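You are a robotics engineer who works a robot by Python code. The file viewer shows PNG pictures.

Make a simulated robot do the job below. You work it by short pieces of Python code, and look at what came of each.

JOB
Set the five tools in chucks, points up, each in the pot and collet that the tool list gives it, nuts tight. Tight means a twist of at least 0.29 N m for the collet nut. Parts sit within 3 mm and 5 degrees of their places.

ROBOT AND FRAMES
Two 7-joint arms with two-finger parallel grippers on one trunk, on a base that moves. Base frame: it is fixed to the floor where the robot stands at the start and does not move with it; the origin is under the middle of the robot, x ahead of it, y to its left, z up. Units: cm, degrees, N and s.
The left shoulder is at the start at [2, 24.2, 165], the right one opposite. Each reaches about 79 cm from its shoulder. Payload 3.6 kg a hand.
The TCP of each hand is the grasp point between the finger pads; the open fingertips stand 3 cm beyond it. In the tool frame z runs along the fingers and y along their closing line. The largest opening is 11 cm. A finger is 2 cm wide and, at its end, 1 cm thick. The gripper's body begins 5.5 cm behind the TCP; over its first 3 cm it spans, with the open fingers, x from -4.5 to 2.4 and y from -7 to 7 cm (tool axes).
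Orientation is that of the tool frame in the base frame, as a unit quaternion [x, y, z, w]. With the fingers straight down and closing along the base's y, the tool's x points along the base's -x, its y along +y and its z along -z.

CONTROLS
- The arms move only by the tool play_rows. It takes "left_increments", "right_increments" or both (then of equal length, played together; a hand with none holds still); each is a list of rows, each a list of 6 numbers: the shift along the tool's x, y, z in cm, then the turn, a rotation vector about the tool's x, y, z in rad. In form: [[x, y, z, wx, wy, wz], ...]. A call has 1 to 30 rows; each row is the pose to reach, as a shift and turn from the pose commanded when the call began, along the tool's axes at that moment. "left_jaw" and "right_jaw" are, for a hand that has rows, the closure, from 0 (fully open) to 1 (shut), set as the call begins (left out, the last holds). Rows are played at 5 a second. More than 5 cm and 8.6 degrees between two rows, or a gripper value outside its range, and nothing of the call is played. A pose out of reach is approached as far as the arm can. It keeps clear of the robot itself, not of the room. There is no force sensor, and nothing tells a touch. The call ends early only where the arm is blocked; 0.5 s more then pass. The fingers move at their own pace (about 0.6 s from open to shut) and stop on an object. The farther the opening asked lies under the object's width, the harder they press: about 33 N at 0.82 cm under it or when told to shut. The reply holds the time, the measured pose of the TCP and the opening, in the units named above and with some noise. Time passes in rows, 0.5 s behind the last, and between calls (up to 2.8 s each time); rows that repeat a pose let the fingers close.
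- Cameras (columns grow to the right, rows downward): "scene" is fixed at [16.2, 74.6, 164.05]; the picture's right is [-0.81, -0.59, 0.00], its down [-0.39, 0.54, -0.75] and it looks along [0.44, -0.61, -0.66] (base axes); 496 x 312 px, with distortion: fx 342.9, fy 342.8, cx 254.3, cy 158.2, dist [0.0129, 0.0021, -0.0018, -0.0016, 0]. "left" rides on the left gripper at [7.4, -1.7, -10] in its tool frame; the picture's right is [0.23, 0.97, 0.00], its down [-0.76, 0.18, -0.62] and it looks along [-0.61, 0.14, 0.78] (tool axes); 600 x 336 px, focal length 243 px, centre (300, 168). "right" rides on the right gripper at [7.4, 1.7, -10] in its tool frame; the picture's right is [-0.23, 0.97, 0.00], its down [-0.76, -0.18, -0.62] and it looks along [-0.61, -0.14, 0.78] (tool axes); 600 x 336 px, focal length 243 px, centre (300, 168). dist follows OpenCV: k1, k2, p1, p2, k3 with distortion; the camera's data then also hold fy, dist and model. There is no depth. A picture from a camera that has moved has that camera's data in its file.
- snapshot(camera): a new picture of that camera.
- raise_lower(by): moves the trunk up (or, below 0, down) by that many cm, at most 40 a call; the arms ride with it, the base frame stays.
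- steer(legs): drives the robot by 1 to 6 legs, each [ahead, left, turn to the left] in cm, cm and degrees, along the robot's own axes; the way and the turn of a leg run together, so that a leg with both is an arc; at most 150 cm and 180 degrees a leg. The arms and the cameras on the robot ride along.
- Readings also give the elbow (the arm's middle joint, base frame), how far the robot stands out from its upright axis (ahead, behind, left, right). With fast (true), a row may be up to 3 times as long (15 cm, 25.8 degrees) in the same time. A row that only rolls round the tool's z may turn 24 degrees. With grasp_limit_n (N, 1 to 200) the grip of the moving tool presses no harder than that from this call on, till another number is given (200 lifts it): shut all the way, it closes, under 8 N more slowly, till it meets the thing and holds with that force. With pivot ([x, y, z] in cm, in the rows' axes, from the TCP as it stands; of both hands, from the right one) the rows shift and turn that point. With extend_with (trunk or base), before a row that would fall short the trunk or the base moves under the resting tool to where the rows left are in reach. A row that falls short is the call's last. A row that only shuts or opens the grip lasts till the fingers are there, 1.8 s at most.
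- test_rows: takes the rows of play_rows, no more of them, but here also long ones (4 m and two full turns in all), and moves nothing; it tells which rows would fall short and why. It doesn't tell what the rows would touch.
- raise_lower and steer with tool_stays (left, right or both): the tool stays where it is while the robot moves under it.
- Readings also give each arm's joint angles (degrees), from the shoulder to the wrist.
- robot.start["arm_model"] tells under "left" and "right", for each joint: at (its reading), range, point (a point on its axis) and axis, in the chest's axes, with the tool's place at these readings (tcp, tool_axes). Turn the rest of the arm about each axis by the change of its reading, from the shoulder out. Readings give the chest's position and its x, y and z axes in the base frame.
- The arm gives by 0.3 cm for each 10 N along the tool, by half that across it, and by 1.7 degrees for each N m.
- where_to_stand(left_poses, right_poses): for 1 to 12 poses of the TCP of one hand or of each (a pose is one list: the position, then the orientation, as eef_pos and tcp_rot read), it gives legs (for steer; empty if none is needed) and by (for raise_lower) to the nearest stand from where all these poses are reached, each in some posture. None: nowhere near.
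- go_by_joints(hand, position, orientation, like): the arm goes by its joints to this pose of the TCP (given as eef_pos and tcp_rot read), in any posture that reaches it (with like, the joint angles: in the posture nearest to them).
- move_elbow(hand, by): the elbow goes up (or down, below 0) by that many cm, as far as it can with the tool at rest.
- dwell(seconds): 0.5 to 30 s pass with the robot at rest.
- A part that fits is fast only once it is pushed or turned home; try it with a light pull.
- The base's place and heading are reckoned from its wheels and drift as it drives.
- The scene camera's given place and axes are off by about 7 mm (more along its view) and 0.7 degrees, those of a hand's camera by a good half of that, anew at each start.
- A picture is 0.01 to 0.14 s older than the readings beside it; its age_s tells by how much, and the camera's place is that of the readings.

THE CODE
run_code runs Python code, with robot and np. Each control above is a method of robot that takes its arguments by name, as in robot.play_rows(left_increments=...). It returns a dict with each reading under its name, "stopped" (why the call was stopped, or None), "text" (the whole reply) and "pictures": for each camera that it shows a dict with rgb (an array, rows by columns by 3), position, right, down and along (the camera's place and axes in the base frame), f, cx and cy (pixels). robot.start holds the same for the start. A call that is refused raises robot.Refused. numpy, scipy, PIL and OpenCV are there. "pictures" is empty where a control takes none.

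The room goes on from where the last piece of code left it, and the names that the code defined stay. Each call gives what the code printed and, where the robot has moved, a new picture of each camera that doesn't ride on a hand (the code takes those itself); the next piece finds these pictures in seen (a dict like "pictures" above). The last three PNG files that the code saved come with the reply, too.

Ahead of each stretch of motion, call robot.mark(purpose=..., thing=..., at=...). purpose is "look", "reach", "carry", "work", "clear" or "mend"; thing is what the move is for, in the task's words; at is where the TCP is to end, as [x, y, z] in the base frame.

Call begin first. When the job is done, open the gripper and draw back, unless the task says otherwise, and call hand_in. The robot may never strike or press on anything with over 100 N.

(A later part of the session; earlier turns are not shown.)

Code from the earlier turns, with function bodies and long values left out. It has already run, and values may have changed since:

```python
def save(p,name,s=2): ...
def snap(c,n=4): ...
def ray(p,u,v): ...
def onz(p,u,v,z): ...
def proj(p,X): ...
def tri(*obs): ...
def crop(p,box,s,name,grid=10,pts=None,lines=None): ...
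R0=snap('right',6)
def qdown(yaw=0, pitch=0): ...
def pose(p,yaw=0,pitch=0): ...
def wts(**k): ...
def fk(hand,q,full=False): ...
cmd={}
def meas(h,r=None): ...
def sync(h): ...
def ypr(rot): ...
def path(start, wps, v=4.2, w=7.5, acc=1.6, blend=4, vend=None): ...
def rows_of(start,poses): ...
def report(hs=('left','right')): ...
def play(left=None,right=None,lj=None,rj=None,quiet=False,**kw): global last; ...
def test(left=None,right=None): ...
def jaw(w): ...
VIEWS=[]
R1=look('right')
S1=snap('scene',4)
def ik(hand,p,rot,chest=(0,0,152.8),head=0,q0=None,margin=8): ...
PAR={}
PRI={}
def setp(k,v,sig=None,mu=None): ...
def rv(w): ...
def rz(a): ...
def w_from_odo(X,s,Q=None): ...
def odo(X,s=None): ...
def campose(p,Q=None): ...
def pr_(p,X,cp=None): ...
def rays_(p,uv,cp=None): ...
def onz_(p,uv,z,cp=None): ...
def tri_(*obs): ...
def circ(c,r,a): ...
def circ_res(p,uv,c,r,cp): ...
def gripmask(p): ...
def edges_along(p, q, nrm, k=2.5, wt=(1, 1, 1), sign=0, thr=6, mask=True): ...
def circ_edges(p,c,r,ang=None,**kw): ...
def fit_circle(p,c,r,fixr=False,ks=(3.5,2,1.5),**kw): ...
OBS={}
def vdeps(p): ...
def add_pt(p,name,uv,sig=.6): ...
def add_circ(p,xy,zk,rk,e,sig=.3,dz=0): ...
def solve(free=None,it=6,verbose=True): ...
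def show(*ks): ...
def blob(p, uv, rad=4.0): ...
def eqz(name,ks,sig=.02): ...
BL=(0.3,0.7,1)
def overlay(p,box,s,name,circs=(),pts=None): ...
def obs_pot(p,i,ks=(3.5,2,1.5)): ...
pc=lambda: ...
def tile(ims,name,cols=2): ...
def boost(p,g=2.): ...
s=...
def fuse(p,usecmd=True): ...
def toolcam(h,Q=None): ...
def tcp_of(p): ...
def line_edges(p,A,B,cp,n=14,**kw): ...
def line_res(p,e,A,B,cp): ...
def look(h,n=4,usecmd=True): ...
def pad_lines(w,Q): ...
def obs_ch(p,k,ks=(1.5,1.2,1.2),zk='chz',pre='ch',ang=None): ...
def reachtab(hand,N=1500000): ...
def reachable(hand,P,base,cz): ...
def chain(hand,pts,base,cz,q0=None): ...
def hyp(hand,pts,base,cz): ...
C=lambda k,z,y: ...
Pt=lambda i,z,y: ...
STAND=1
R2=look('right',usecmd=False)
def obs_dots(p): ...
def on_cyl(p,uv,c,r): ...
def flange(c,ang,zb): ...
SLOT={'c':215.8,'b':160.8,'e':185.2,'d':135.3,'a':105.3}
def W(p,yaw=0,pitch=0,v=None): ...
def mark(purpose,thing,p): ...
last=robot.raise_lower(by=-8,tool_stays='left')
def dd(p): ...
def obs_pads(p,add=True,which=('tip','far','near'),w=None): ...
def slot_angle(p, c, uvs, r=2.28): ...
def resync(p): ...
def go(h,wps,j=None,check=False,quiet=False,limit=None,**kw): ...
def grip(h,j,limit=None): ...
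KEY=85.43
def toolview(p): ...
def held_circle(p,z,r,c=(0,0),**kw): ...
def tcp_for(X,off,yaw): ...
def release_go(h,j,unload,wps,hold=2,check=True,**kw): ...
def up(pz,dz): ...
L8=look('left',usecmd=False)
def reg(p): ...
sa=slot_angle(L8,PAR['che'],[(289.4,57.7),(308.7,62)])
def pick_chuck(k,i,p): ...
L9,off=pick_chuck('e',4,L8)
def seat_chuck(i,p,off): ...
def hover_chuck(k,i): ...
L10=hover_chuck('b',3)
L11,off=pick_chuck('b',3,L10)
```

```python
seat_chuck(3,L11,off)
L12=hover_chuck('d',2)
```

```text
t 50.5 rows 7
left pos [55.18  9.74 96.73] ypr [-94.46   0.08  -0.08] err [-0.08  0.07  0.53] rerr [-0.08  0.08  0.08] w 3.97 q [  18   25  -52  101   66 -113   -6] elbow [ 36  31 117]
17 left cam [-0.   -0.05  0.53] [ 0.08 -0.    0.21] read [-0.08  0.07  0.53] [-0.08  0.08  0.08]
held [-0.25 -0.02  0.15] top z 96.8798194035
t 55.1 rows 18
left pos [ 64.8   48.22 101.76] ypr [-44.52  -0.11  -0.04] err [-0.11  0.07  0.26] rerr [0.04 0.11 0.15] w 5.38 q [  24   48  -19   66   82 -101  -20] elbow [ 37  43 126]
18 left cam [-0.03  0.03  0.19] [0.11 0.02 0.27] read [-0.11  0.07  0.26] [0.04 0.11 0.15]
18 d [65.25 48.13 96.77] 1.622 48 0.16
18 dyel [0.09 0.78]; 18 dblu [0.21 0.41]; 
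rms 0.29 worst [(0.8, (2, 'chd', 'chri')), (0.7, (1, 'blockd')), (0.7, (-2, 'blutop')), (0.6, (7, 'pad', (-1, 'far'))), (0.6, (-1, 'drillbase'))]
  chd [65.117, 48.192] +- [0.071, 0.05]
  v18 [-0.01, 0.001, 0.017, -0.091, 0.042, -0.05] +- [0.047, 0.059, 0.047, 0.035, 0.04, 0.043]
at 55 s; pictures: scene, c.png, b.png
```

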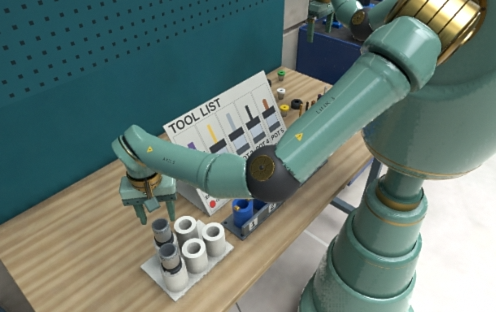

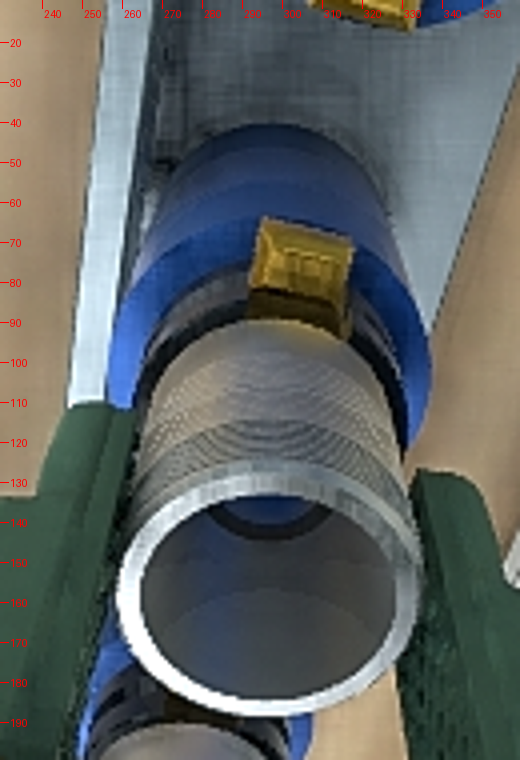

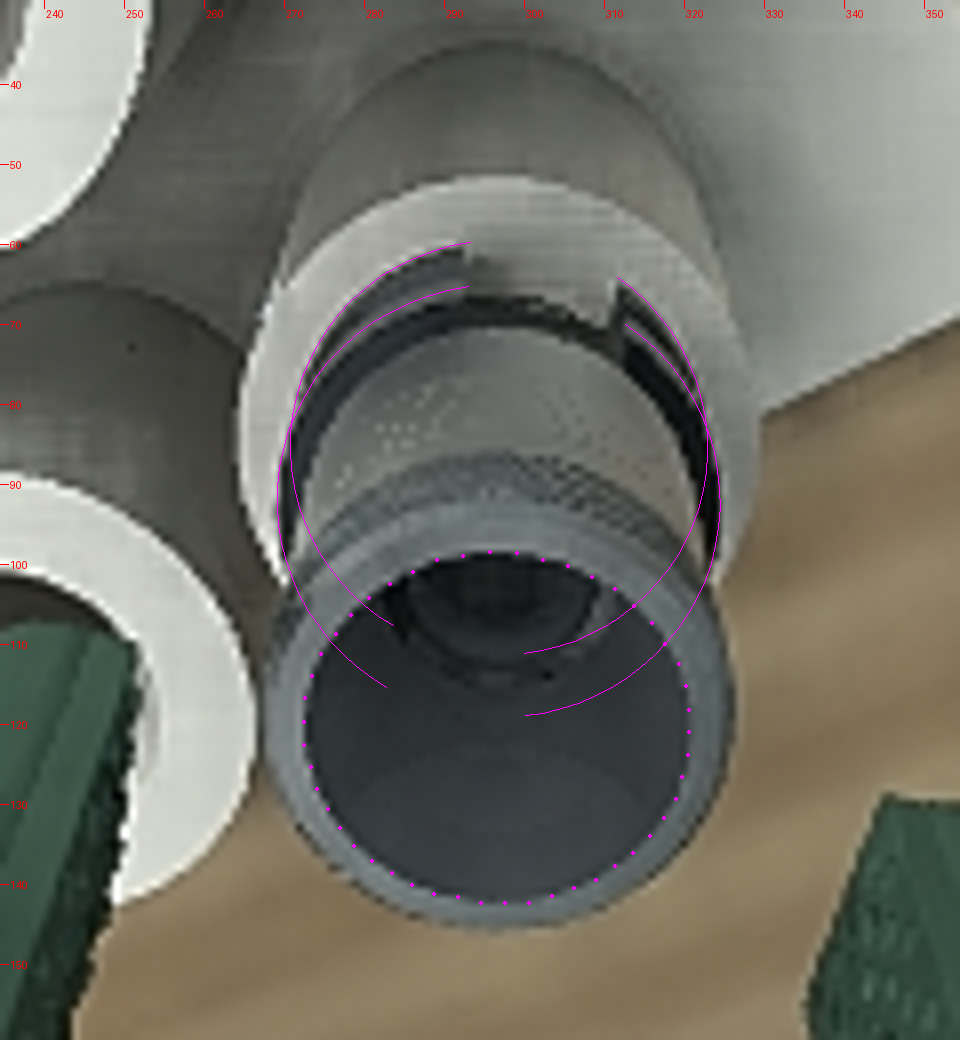

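```python
OBS.pop((2,'chd','chri'),None)
SLOT['d']=135.8
L13,off=pick_chuck('d',2,L12)
```

```text
t 56.3 rows 4
left pos [65.01 48.12 96.62] ypr [-44.52  -0.06  -0.15] err [ 0.07 -0.03  0.02] rerr [-0.06  0.15 -0.34] w 5.38 q [ 27  42 -21  53  75 -91 -29] elbow [ 38  40 124]
t 57.6 rows 1
left pos [65.   48.26 96.63] ypr [-44.67  -0.06  -0.15] err [0.06 0.11 0.03] rerr [-0.06  0.15 -0.49] w 3.99 q [ 26  43 -21  54  75 -91 -29] elbow [ 38  41 124]
t 61.1 rows 15
left pos [ 55.88  18.51 104.3 ] ypr [-94.46  -0.08  -0.08] err [-0.06  0.03 -0.2 ] rerr [0.08 0.08 0.09] w 3.99 q [  17   39  -40  116   84 -124   -4] elbow [ 35  38 121]
19 left cam [-0.04  0.01 -0.09] [ 0.07  0.   -0.01] read [-0.06  0.03 -0.2 ] [0.08 0.08 0.09]
[56.09 18.54 90.19] 1.7386801287687508 33 0.15528905319338812 [56.11 18.52]
19 dyel [-0.23 -0.17]; 19 dgrn [-0.08 -0.21]; 
rms 0.28 worst [(0.7, (1, 'blockd')), (0.7, (-2, 'blutop')), (0.6, (7, 'pad', (-1, 'far'))), (0.6, (-1, 'drillbase')), (0.5, (-1, 'drilltip'))]
held [-0.07 -0.    0.15] 48 0.22716304342592383
at 61 s; pictures: scene, a.png
```

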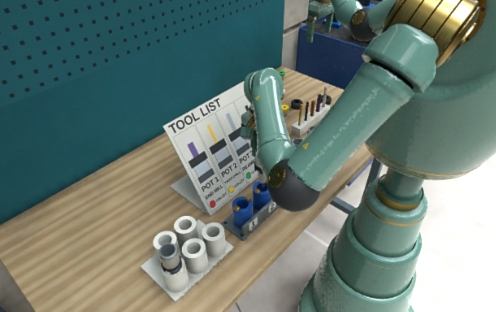

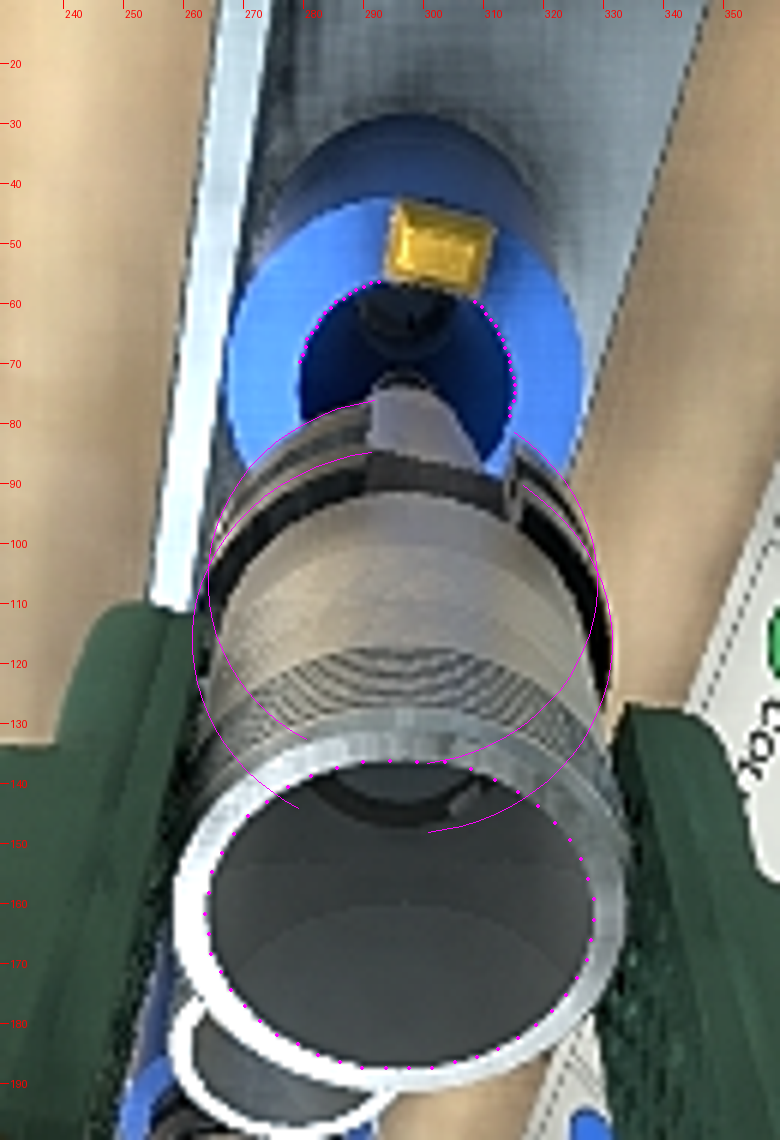

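```python
seat_chuck(2,L13,off)
L14=hover_chuck('a',1)
```

```text
t 63.0 rows 7
left pos [55.88 18.36 96.74] ypr [-94.46  -0.08  -0.08] err [-0.06 -0.05  0.54] rerr [0.08 0.08 0.08] w 3.99 q [  12   34  -41  103   67 -108  -19] elbow [ 33  36 119]
20 left cam [-0.03 -0.    0.48] [ 0.14  0.06 -0.01] read [-0.06 -0.05  0.54] [0.08 0.08 0.08]
held [-0.08 -0.    0.15] top z 96.86036077462603
t 66.6 rows 16
left pos [ 58.24  52.05 101.43] ypr [-74.73   0.25   0.05] err [ 0.19  0.01 -0.07] rerr [-0.23 -0.11 -0.06] w 5.38 q [  8  57 -11  74  87 -95 -54] elbow [ 31  46 127]
21 left cam [ 0.29 -0.08 -0.06] [-0.18 -0.19 -0.02] read [ 0.19  0.01 -0.07] [-0.23 -0.11 -0.06]
21 a [58.18 52.11 96.78] 1.623 48 0.21

rms 0.28 worst [(0.7, (1, 'blockd')), (0.7, (-2, 'blutop')), (0.6, (7, 'pad', (-1, 'far'))), (0.6, (-1, 'drillbase')), (0.5, (-1, 'drilltip'))]
  cha [58.225, 52.08] +- [0.061, 0.051]
  v21 [-0.002, -0.003, -0.0, 0.028, -0.002, 0.059] +- [0.06, 0.06, 0.06, 0.031, 0.044, 0.047]
at 67 s; pictures: scene, c.png, b.png
```

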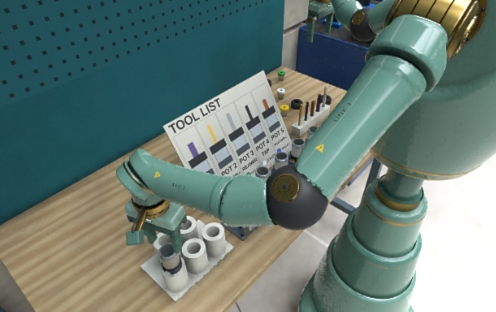

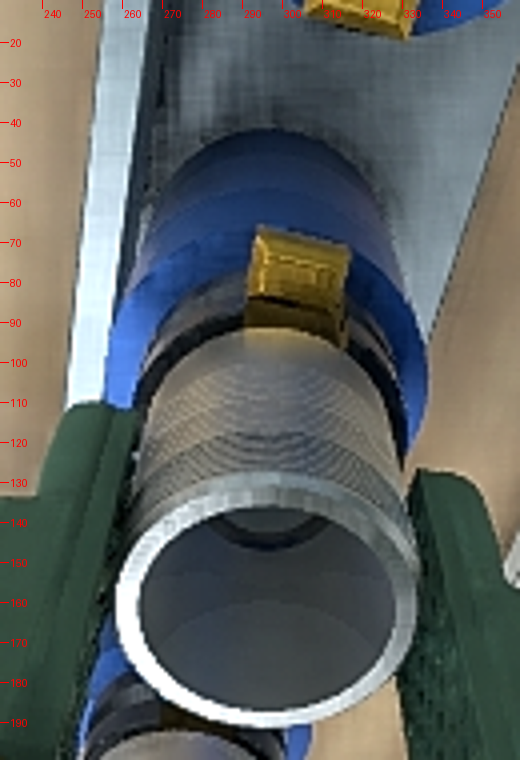

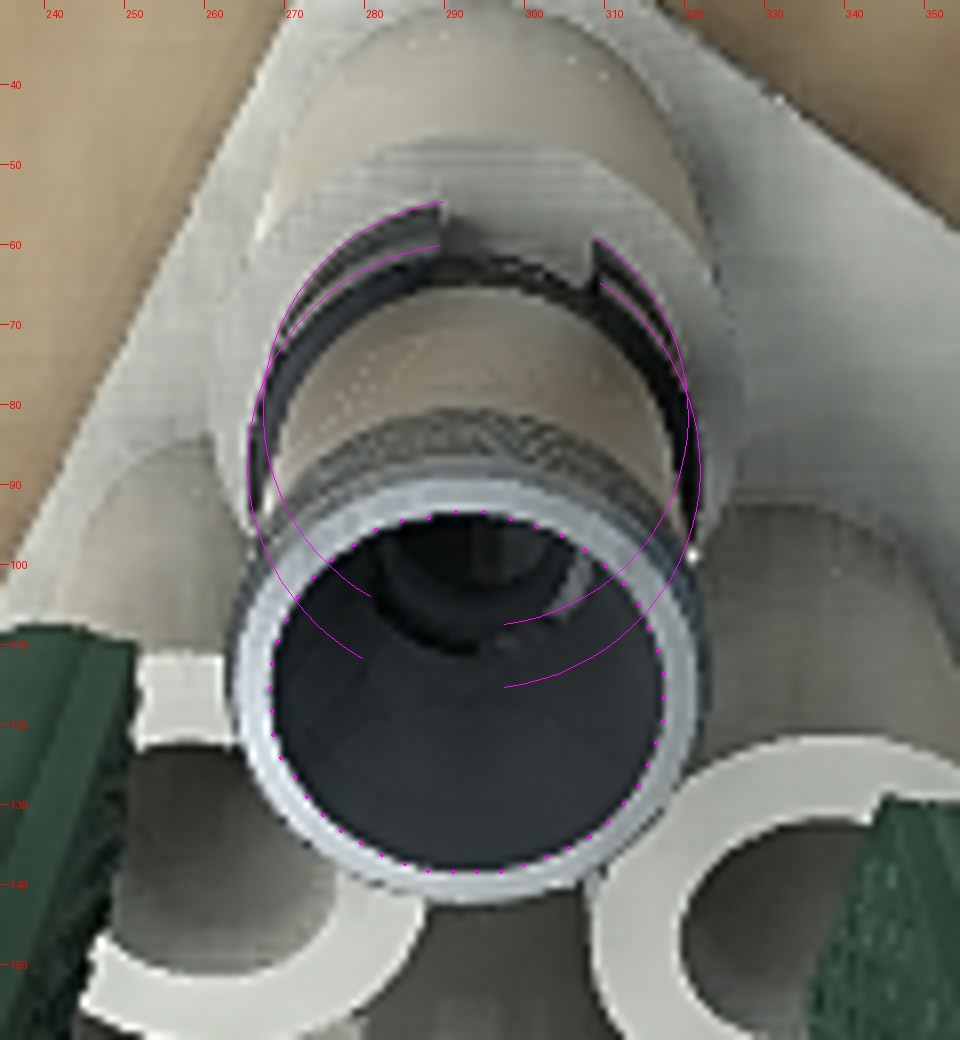

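```python
L15,off=pick_chuck('a',1,L14)
```

```text
t 68.0 rows 4
left pos [57.95 52.05 96.6 ] ypr [-74.73  -0.11  -0.23] err [-0.09  0.01  0.  ] rerr [ 0.05  0.25 -0.06] w 5.38 q [ 10  51 -13  65  81 -88 -60] elbow [ 32  44 125]
t 68.5 rows 1
left pos [57.97 52.04 96.62] ypr [-74.73  -0.11  -0.23] err [-0.07  0.    0.02] rerr [ 0.05  0.25 -0.06] w 3.99 q [ 10  51 -13  65  80 -88 -60] elbow [ 32  44 125]
t 71.6 rows 13
left pos [ 56.52  27.04 104.63] ypr [-94.37  -0.32  -0.01] err [-0.09 -0.    0.13] rerr [ 0.32 -0.01  0.16] w 3.99 q [  11   48  -29  114   85 -116  -19] elbow [ 32  43 124]
22 left cam [-0.11 -0.15  0.  ] [ 0.3  -0.1   0.32] read [-0.09 -0.    0.13] [ 0.32 -0.01  0.16]
[56.83 27.01 90.18] 1.7392152492224735 31 0.14694625106845996 [56.78 27.09]
22 dred [0.35 0.71]; 22 dyel [0.27 0.61]; 
rms 0.28 worst [(0.7, (1, 'blockd')), (0.7, (-2, 'blutop')), (0.6, (7, 'pad', (-1, 'far'))), (0.6, (-1, 'drillbase')), (0.5, (-1, 'drilltip'))]
held [-0.02 -0.01  0.15] 47 0.20508334591094748
at 72 s; pictures: scene, a.png
```

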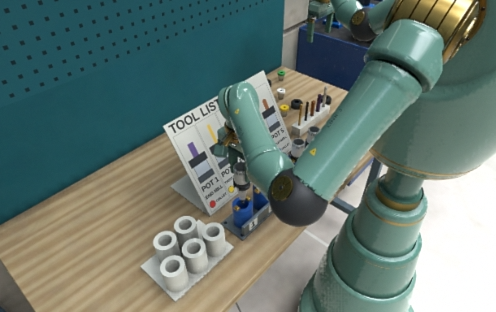

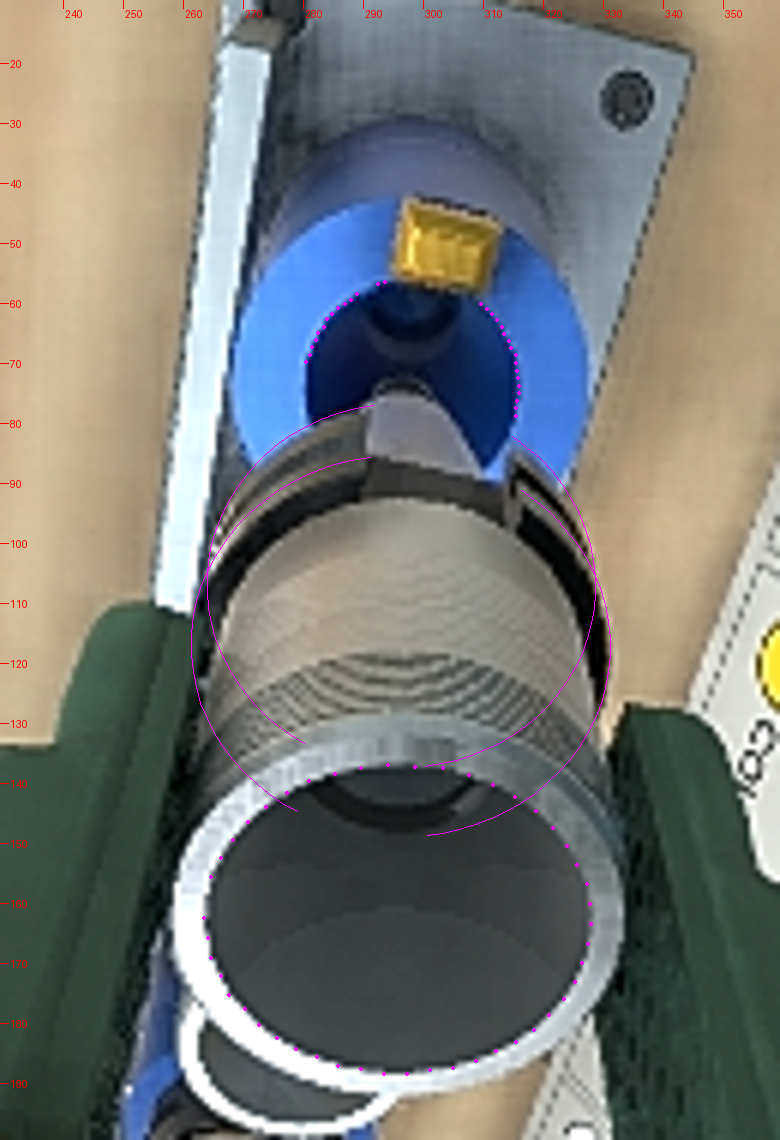

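```python
seat_chuck(1,L15,off)
t=W([36,34,101],-50)
mark('clear','chuck in pot 1',t[0])
u=up(cmd['left'],.5)
release_go('left',jaw(5.4),u,[up(u,7.5),t],blend=3)
L16=look('left',usecmd=False);save(L16,'a.png')
print(last['text'])
```

```text
t 73.3 rows 7
left pos [56.51 27.13 96.74] ypr [-94.94   0.25  -0.07] err [-0.12  0.11  0.54] rerr [-0.24  0.09 -0.41] w 3.99 q [   8   42  -31  100   71 -102  -33] elbow [ 31  40 121]
23 left cam [-0.14 -0.11  0.43] [-0.17  0.05 -0.33] read [-0.12  0.11  0.54] [-0.24  0.09 -0.41]
held [-0.03 -0.01  0.15] top z 96.8354487842262
t 76.3 rows 13
left pos [ 35.8   34.17 100.92] ypr [-50.31   0.21   0.1 ] err [-0.03  0.23 -0.08] rerr [-0.1  -0.21 -0.34] w 5.37 q [-58  61   7 132  59 -76   8] elbow [ 14  47 134]
t: 76.3
left_eef_pos: [35.8, 34.17, 100.92]
left_tcp_rot: [0.425, 0.905, 0.0, 0.002]
left_width: 5.37
left_joint angles: [-58.0, 61.0, 6.9, 131.9, 59.0, -76.3, 7.9]
left_elbow: [14.4, 47.42, 133.88]
right_eef_pos: [73.08, -41.89, 113.96]
right_tcp_rot: [0.042, 0.999, 0.0, 0.001]
right_width: 10.98
right_joint angles: [49.5, -8.4, 41.1, 76.5, 18.0, -141.2, 20.1]
right_elbow: [50.48, -25.25, 125.31]
left joints allow a turn about the tool's z of: [200.0, -200.0]
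trunk travel left (down, up): [-55.9, 20.4]
robot x, y, heading: [23.11, -3.85, -0.2]
stands out: [54.9, 30.5, 59.5, 45.0]
chest position: [23.65, -3.9, 144.39]
chest axes: [[0.9999, -0.0005, -0.0136], [0.0005, 1.0, -0.0001], [0.0136, 0.0001, 0.9999]]
at 76 s; pictures: scene, c.png, a.png
```

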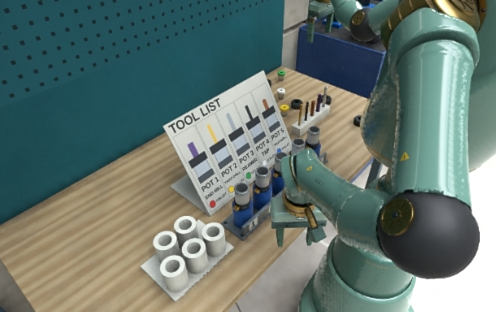

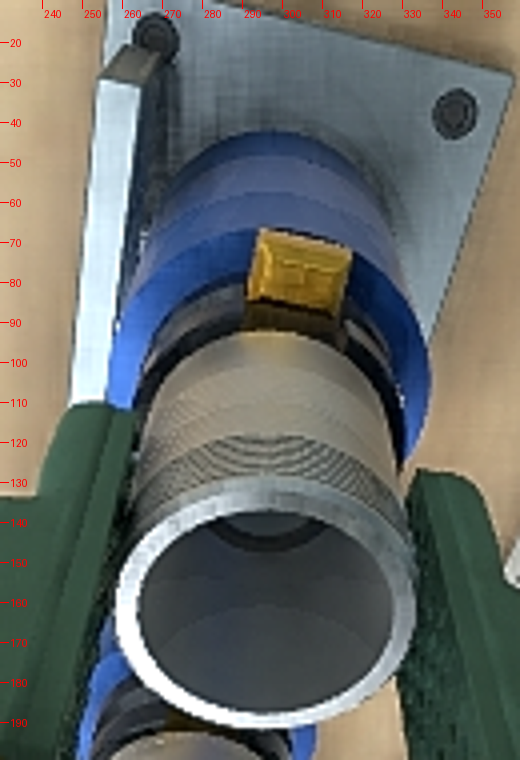

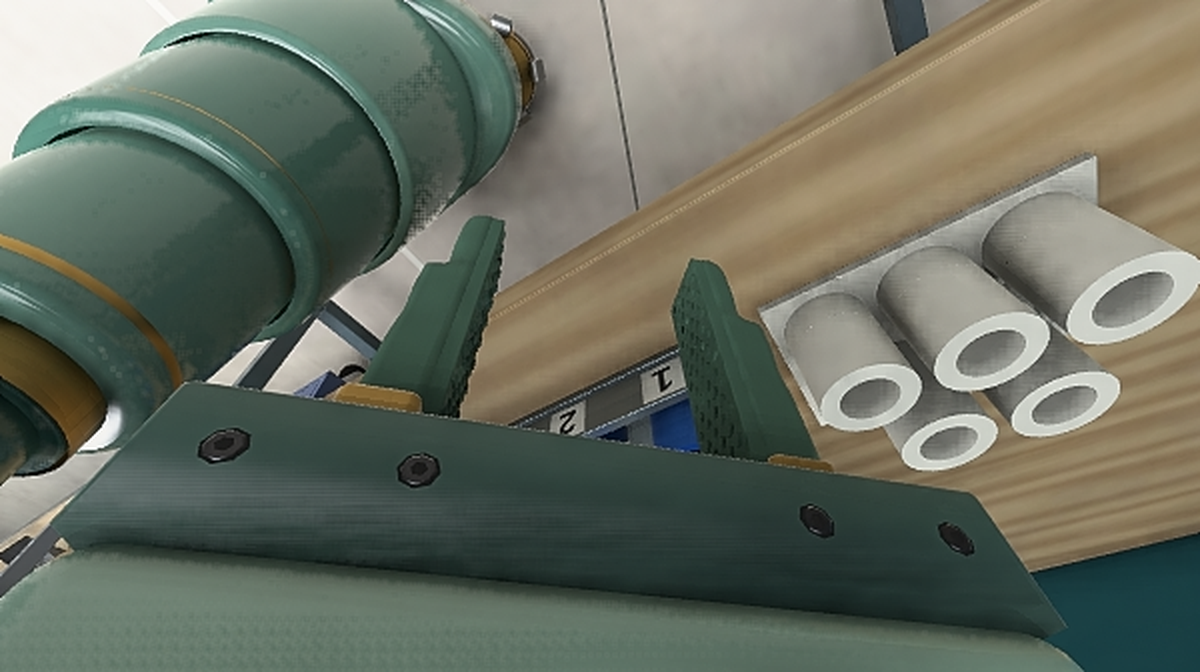

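```python
R3=look('right',usecmd=False)
COL={'blue':'blutop','yellow':'yeltop','white':'whitetop','green':'grntop'}
setp('colz',PAR['yeltop'][2]);setp('colr',1.65)
for k,t in COL.items(): setp('c'+k,PAR[t][:2])
setp('cred',onz_(R2,(544,84),PAR['colz'][0])[:2])
WT={'blue':(-1,0,1),'yellow':(.5,.5,-1),'white':(0,0,1),'green':(-1,1,0),'red':(1,-1,0)}
def far_ang(p,c,half=100):
    o,_=campose(p);a=np.degrees(np.arctan2(c[1]-o[1],c[0]-o[0]));return a+np.arange(-half,half+1,5)
def obs_col(p,k,ks=(3,2,1.5),add=True):
    c=np.r_[PAR['c'+k],PAR['colz']]
    f=fit_circle(p,c,PAR['colr'][0],ks=ks,wt=None,ang=far_ang(p,c),thr=10,mask=(k!='green'))
    if f and len(f[2])>=14:
        if add: add_circ(p,'c'+k,'colz','colr',f[2])
        print(p['id'],k,f[0],round(f[1],3),len(f[2]),round(f[3],2));return f[2]
    return np.zeros((0,2))
E={}
for p,l in ((R1,('blue','yellow','white')),(R2,('yellow','white','green','red')),(R3,('yellow','white','green')),(R0,('blue',))):
    E[p['id']]=[obs_col(p,k) for k in l]
for k,t in COL.items(): OBS[('eq',k)]=(['c'+k,'colz',t],lambda Q,k=k,t=t:(np.r_[Q['c'+k],Q['colz']]-Q[t])/.04)
solve();show('colz','colr','cam_right',*['c'+k for k in WT])
save(R3,'a.png')
tile([crop(boost(R1,1.2),(185,10,245,65),10,None,pts=E[R1['id']][0]),crop(boost(R1,1.5),(258,0,318,55),10,None),crop(boost(R3,1.2),tuple(np.r_[pr_(R3,np.r_[PAR['cwhite'],86])[0]-(30,28),pr_(R3,np.r_[PAR['cwhite'],86])[0]+(30,27)].astype(int).tolist()),10,None,pts=E[R3['id']][1]),crop(boost(R2,1.2),(510,55,570,110),10,None,pts=E[R2['id']][3])],'b.png')
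```

```text
3 blue [ 47.01 -52.21  86.11] 1.785 38 0.15
3 yellow [ 77.32 -26.45  86.11] 1.781 39 0.12
3 white [ 85.81 -36.75  86.11] 1.795 41 0.13
6 yellow [ 77.26 -26.39  86.11] 1.76 40 0.19
6 white [ 85.71 -36.73  86.11] 1.79 41 0.16
6 green [ 94.55 -50.42  86.11] 1.764 41 0.12
6 red [96.32 -0.47 86.11] 1.784 41 0.16
25 yellow [ 77.23 -26.43  86.11] 1.75 38 0.21
25 white [ 85.67 -36.75  86.11] 1.772 40 0.16
25 green [ 94.51 -50.36  86.11] 1.786 41 0.13
1 blue [ 47.16 -52.39  86.11] 1.74 38 0.49
rms 0.3 worst [(0.9, (1, 'cblue', 'colr')), (0.9, (1, 'blockd')), (0.8, (-2, 'blutop')), (0.7, (1, 'blutop')), (0.6, (3, 'blutop'))]
  colz [86.219] +- [0.111]
  colr [1.772] +- [0.009]
  cam_right [-0.198, 0.299, -0.161, 0.366, -0.032, 0.664] +- [0.077, 0.056, 0.042, 0.015, 0.05, 0.068]
  cblue [47.027, -52.161] +- [0.064, 0.073]
  cyellow [77.239, -26.443] +- [0.087, 0.057]
  cwhite [85.693, -36.733] +- [0.102, 0.061]
  cgreen [94.508, -50.349] +- [0.126, 0.082]
  cred [96.252, -0.544] +- [0.126, 0.114]
at 76 s; pictures: a.png, b.png
```

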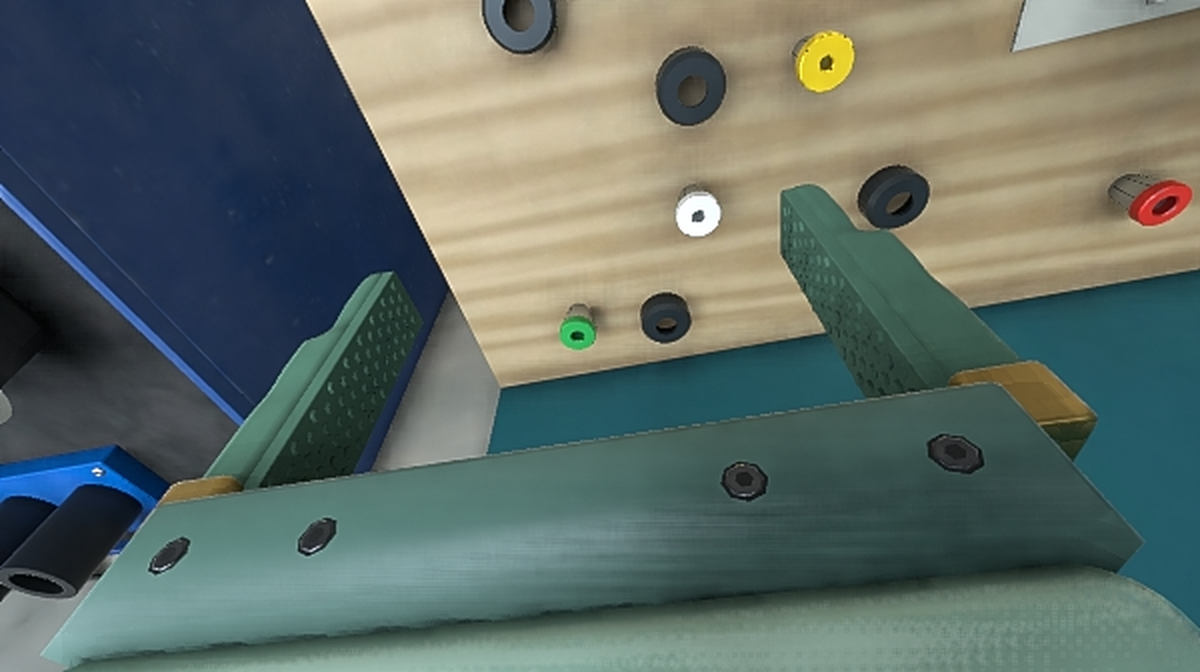

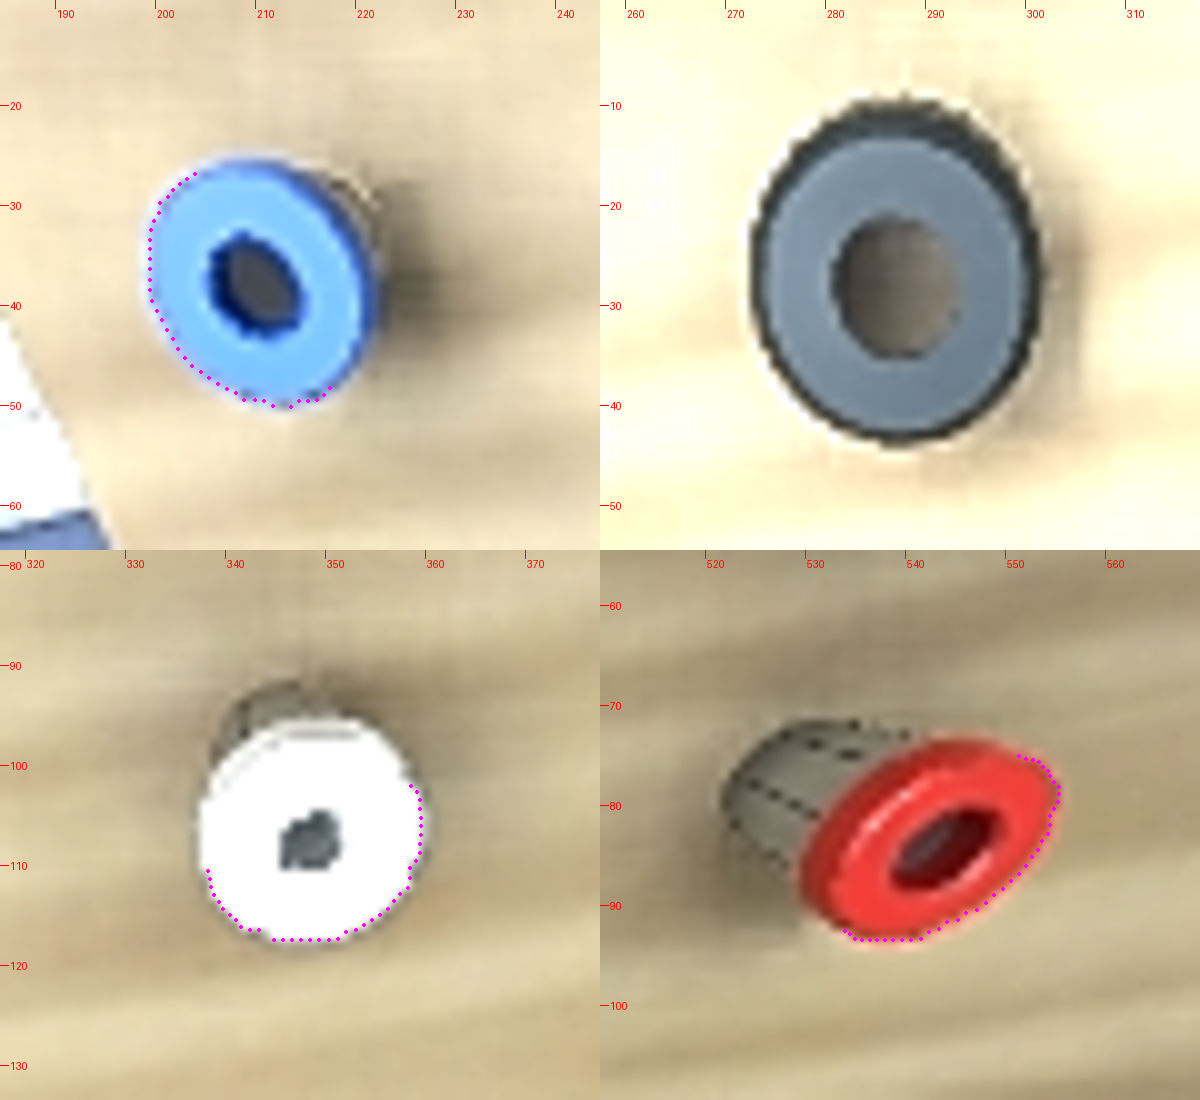

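```python
OBS.pop((1,'cblue','colr'),None);solve()
resync(R3)
c=PAR['cblue'];mark('reach','blue collet',W([*c,88])[0])
go('right',[W([*c,99],-20),W([*c,92],-20,v=2.5)],j=jaw(5.2),blend=4,check=True)
R4=look('right',usecmd=False);dd(R4);save(R4,'a.png')
e=obs_col(R4,'blue');ep=obs_pads(R4);solve();show('cblue','colz','colr','cam_right','v%d'%R4['id'])
c=PAR['cblue'];z=PAR['colz'][0]
overlay(R4,(240,50,360,170),9,'b.png',[([*c,z],1.77),([*c,z-.8],1.77),([*c,z-3.9],1.15),([*c,z],.6)],np.vstack([e,ep]))
```

```text
rms 0.28 worst [(0.8, (-2, 'blutop')), (0.7, (1, 'blockd')), (0.7, (3, 'blutop')), (0.6, (-1, 'drillbase')), (0.6, (7, 'pad', (-1, 'far')))]
t 79.4 rows 13
right pos [ 46.82 -52.26  92.07] ypr [-19.58   0.13  -0.09] err [-0.03 -0.05  0.07] rerr [-0.13 -0.09  0.4 ] w 5.24 q [   6   -3   55   90   30 -110    0] elbow [ 30 -28 114]
26 right cam [ 0.06 -0.25  0.17] [-0.1  -0.12  0.19] read [-0.03 -0.05  0.07] [-0.13 -0.09  0.4 ]
26 blue [ 47.13 -52.33  86.12] 1.795 41 0.15
26 (-1, 'tip') 9 -0.17; 26 (-1, 'far') 11 -0.02; 26 (-1, 'near') 13 -0.04; 26 (1, 'tip') 11 -0.29; 26 (1, 'far') 13 -0.41; 26 (1, 'near') 5 -0.73; 
rms 0.29 worst [(0.8, (-2, 'blutop')), (0.7, (1, 'blockd')), (0.7, (3, 'blutop')), (0.6, (-1, 'drillbase')), (0.6, (-1, 'drilltip'))]
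  cblue [47.027, -52.2] +- [0.067, 0.062]
  colz [86.151] +- [0.11]
  colr [1.778] +- [0.009]
  cam_right [-0.203, 0.27, -0.159, 0.376, -0.037, 0.681] +- [0.075, 0.055, 0.041, 0.014, 0.05, 0.064]
  v26 [0.007, 0.005, 0.0, -0.046, 0.074, -0.065] +- [0.06, 0.06, 0.06, 0.054, 0.049, 0.06]
at 79 s; pictures: scene, a.png, b.png
```

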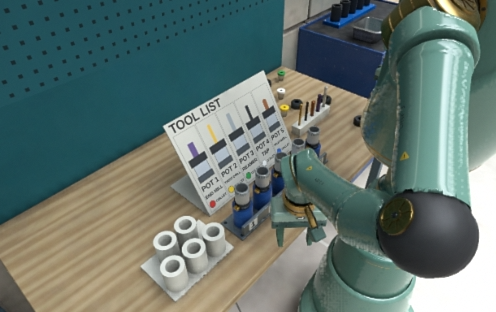

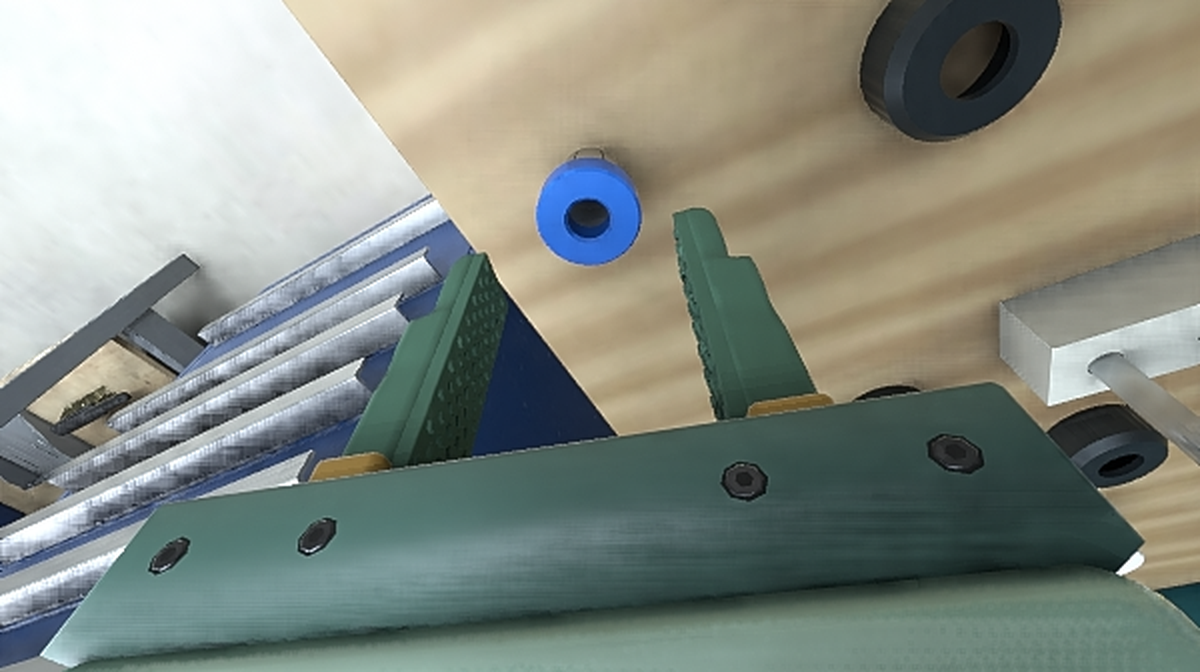

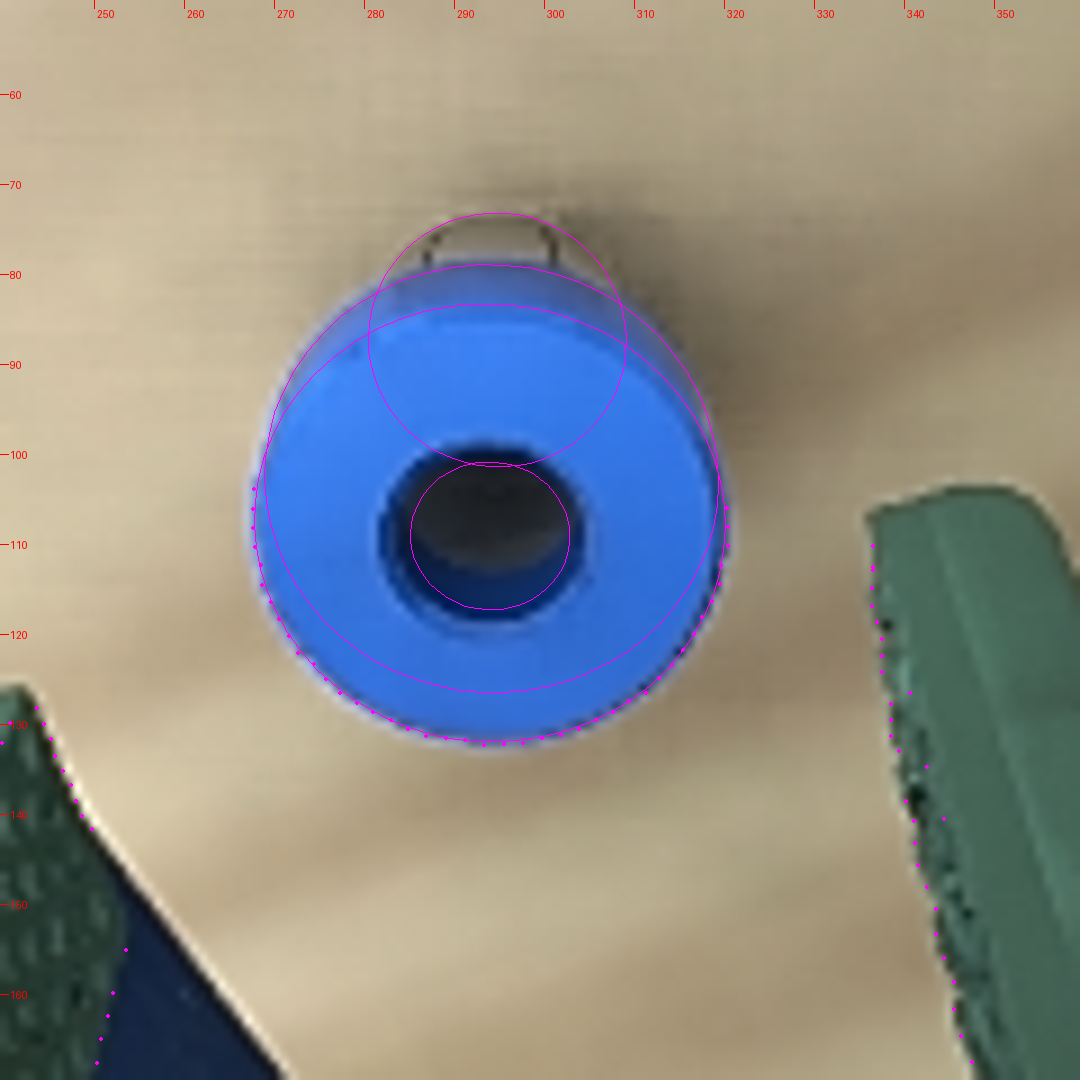

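```python
setp('sz',96.85,.05)
for i in range(1,6):
    setp('s_%d'%i,PAR['pot%d'%i]);OBS[('eq','s_%d'%i)]=(['s_%d'%i,'pot%d'%i],lambda Q,i=i:(Q['s_%d'%i]-Q['pot%d'%i])/.04)
def obs_seat(p,i,ang=None,ks=(3,2,1.5)): return obs_ch(p,'%d'%i,ks=ks,zk='sz',pre='s_',ang=ang)
def near_ang(p,c,half=100):
    o,_=campose(p);a=np.degrees(np.arctan2(o[1]-c[1],o[0]-c[0]));return a+np.arange(-half,half+1,4)
resync(R4);c=PAR['cblue']
go('right',[W([*c,88.4],-20,v=2)]);grip('right',1)
assert 3.2<last['right_width']<3.7
s=PAR['s_5'];mark('carry','blue collet',W([*s,100])[0])
go('right',[W([*c,96],-20,v=3),W([s[0]-1,s[1]-9,107],0),W([*s,107],0),W([*s,104.5],0,v=2)],blend=[4,4,1.2],check=True)
R5=look('right',usecmd=False);dd(R5);save(R5,'a.png')
hc=held_circle(R5,-2.25,1.778,wt=None,ks=(5,3,1.5),mask=False,ang=np.r_[-60:61:4]);print(hc[0],hc[1],hc[3])
hb=held_circle(R5,-2.25,.76,wt=BL,sign=1,ks=(5,3,1.5),mask=False);print(hb[0],hb[1],hb[3])
overlay(R5,(230,30,370,170),8,'b.png',[([*PAR['s_5'],96.85],1.62),([*PAR['s_5'],96.85],2.0)],np.vstack([hc[2],hb[2]]))
```

```text
t 80.5 rows 3
right pos [ 47.07 -52.15  88.27] ypr [-20.28  -0.09  -0.13] err [ 0.16  0.12 -0.13] rerr [-0.09  0.13 -0.33] w 5.24 q [   5   -1   53   82   27 -100   -1] elbow [ 30 -30 113]
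t 81.0 rows 1
right pos [ 47.07 -52.16  88.32] ypr [-20.28  -0.09  -0.13] err [ 0.16  0.11 -0.08] rerr [-0.09  0.13 -0.33] w 0.02 q [   5   -1   53   82   27 -100   -1] elbow [ 30 -30 113]
Traceback (most recent call last):
  File "code41", line 10, in <module>
    assert 3.2<last['right_width']<3.7
           ^^^^^^^^^^^^^^^^^^^^^^^^^^^
AssertionError
at 81 s; pictures: scene
```

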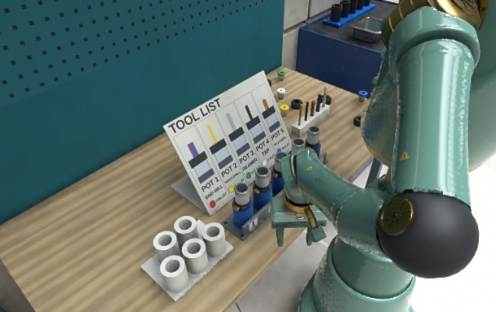

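```python
R5=look('right',usecmd=False);save(R5,'a.png');S2=snap('scene');save(S2,'b.png',2)
overlay(R5,(230,30,370,190),7,'c.png',[([*PAR['cblue'],86.15],1.77)])
```

```text
at 81 s; pictures: a.png, b.png, c.png
```

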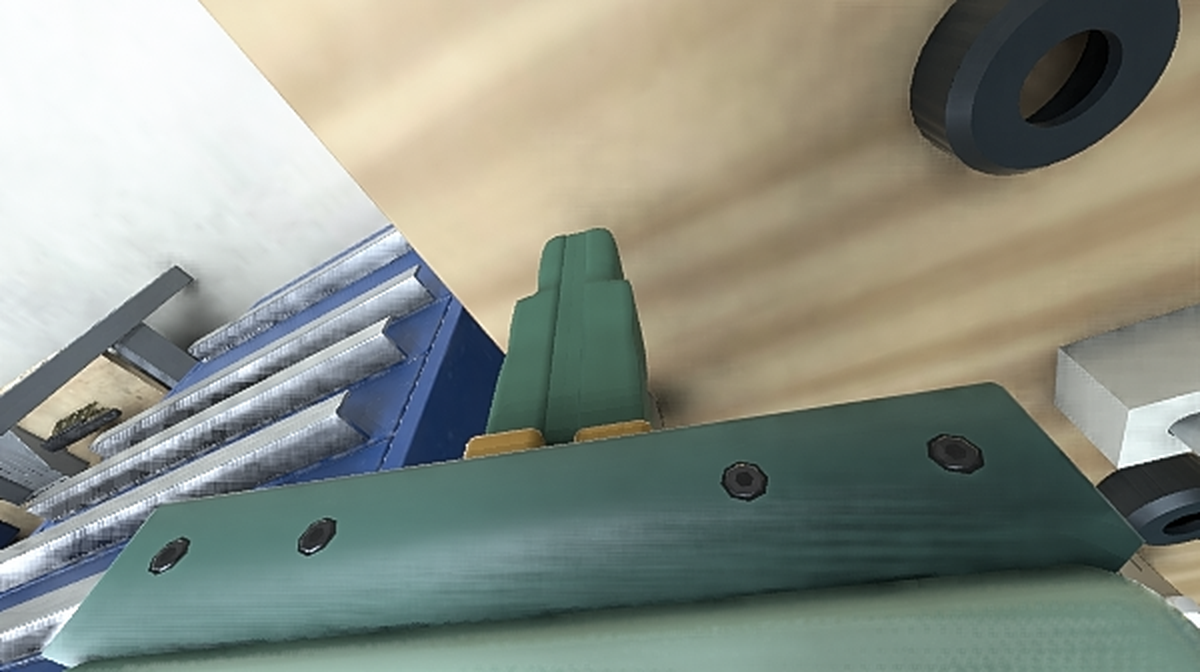

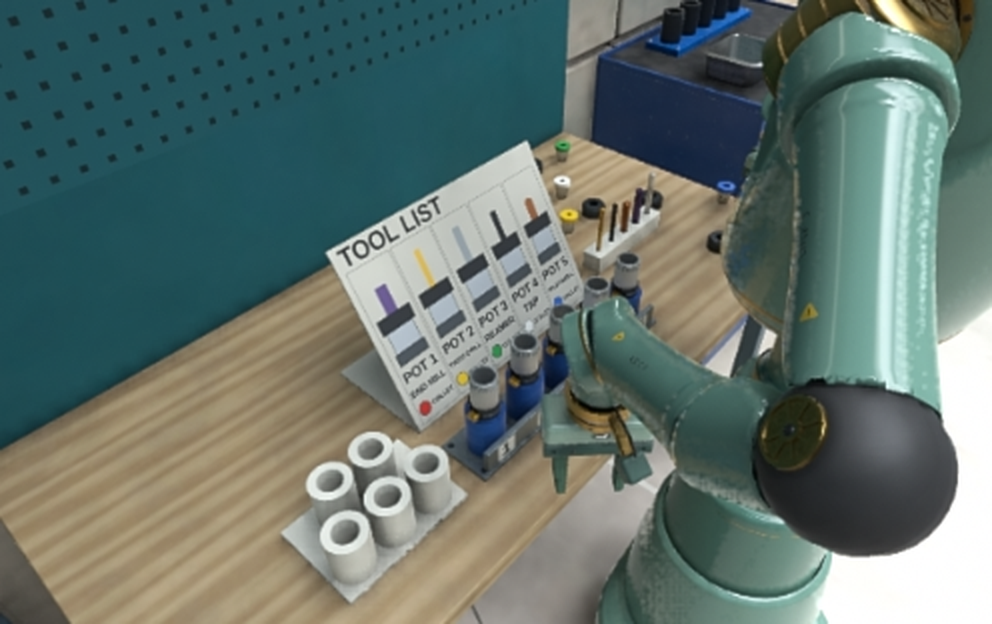

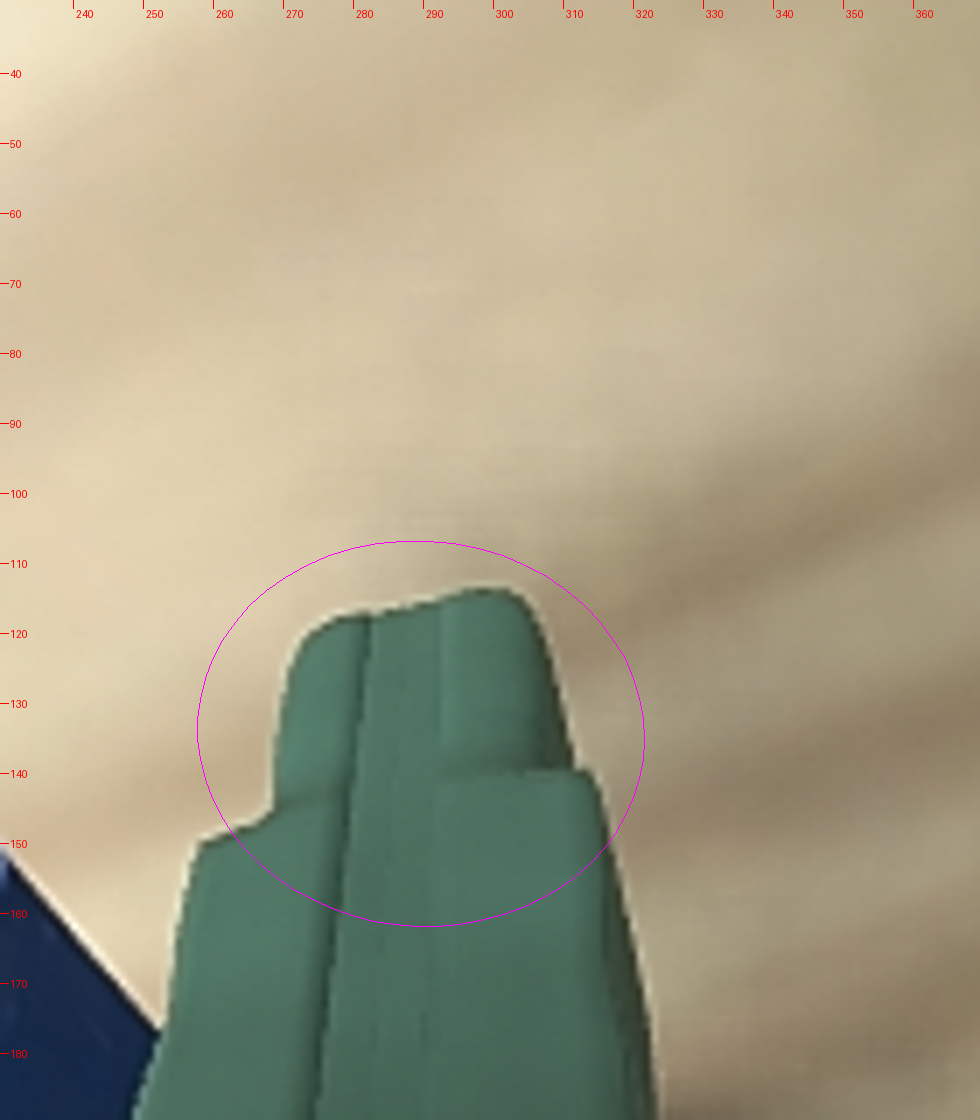

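```python
S2['hand']='scene';S2['id']=-3;reg(S2)
crop(S2,(335,75,385,135),14,'a.png',5)
b=blob(S2,(362.7,93),2.5);print(b,onz_(S2,b,86.0),'before',onz_(S1,blob(S1,(379.5,104),2.5),86.0),PAR['cblue'])
print(onz_(R5,(329,205),82.4))
```

```text
[362.66  92.46] [ 56.11 -56.04  86.  ] before [ 47.61 -53.08  86.  ] [ 47.03 -52.2 ]
[ 56.9  -54.72  82.4 ]
at 81 s; pictures: a.png
```

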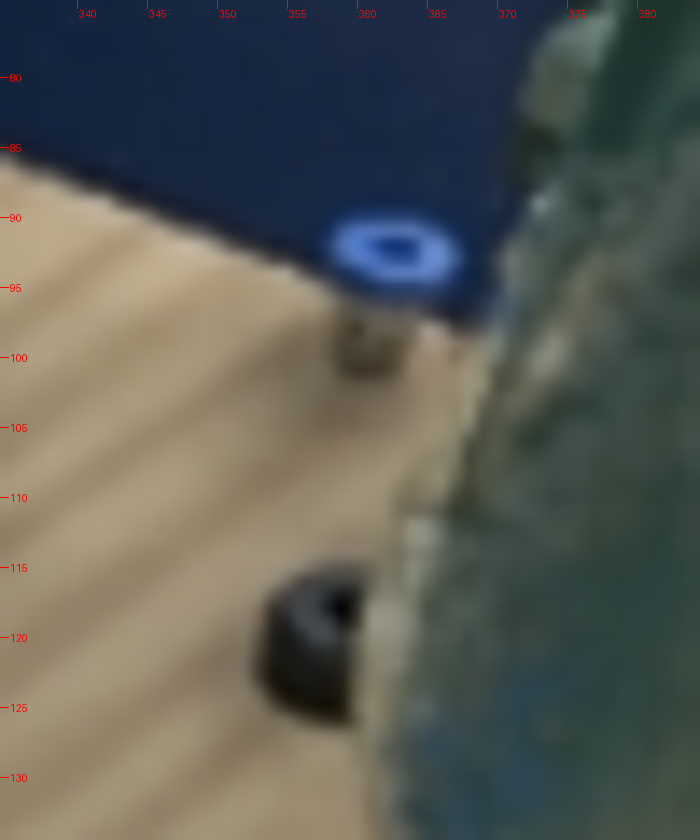

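```python
for k in list(OBS):
    if 'cblue' in OBS[k][0]:
        ds,f=OBS.pop(k)
        def g(Q,f=f):
            Q2=dict(Q);Q2['cblue']=Q['cblue0'];return f(Q2)
        OBS[k+('old',)]=([d if d!='cblue' else 'cblue0' for d in ds],g)
setp('cblue0',PAR['cblue']);setp('cblue',[55.6,-55.2])
c=PAR['cblue'];mark('mend','blue collet',W([*c,87.5])[0])
go('right',[up(cmd['right'],6.5),W([*c,95],-5),W([*c,92],-5,v=2)],j=jaw(5.2),blend=[3,1.5],check=True)
R6=look('right',usecmd=False);dd(R6);save(R6,'a.png')
crop(boost(R6,1.1),(240,50,360,170),9,'b.png')
```

```text
t 83.1 rows 8
right pos [ 55.72 -55.32  91.86] ypr [-5.39 -0.35  0.1 ] err [ 0.23 -0.06 -0.14] rerr [ 0.13  0.34 -0.43] w 5.21 q [  16    9   45   69   28 -105   -7] elbow [ 36 -35 116]
28 right cam [0.07 0.   0.07] [ 0.17  0.23 -0.43] read [ 0.23 -0.06 -0.14] [ 0.13  0.34 -0.43]
at 83 s; pictures: scene, a.png, b.png
```

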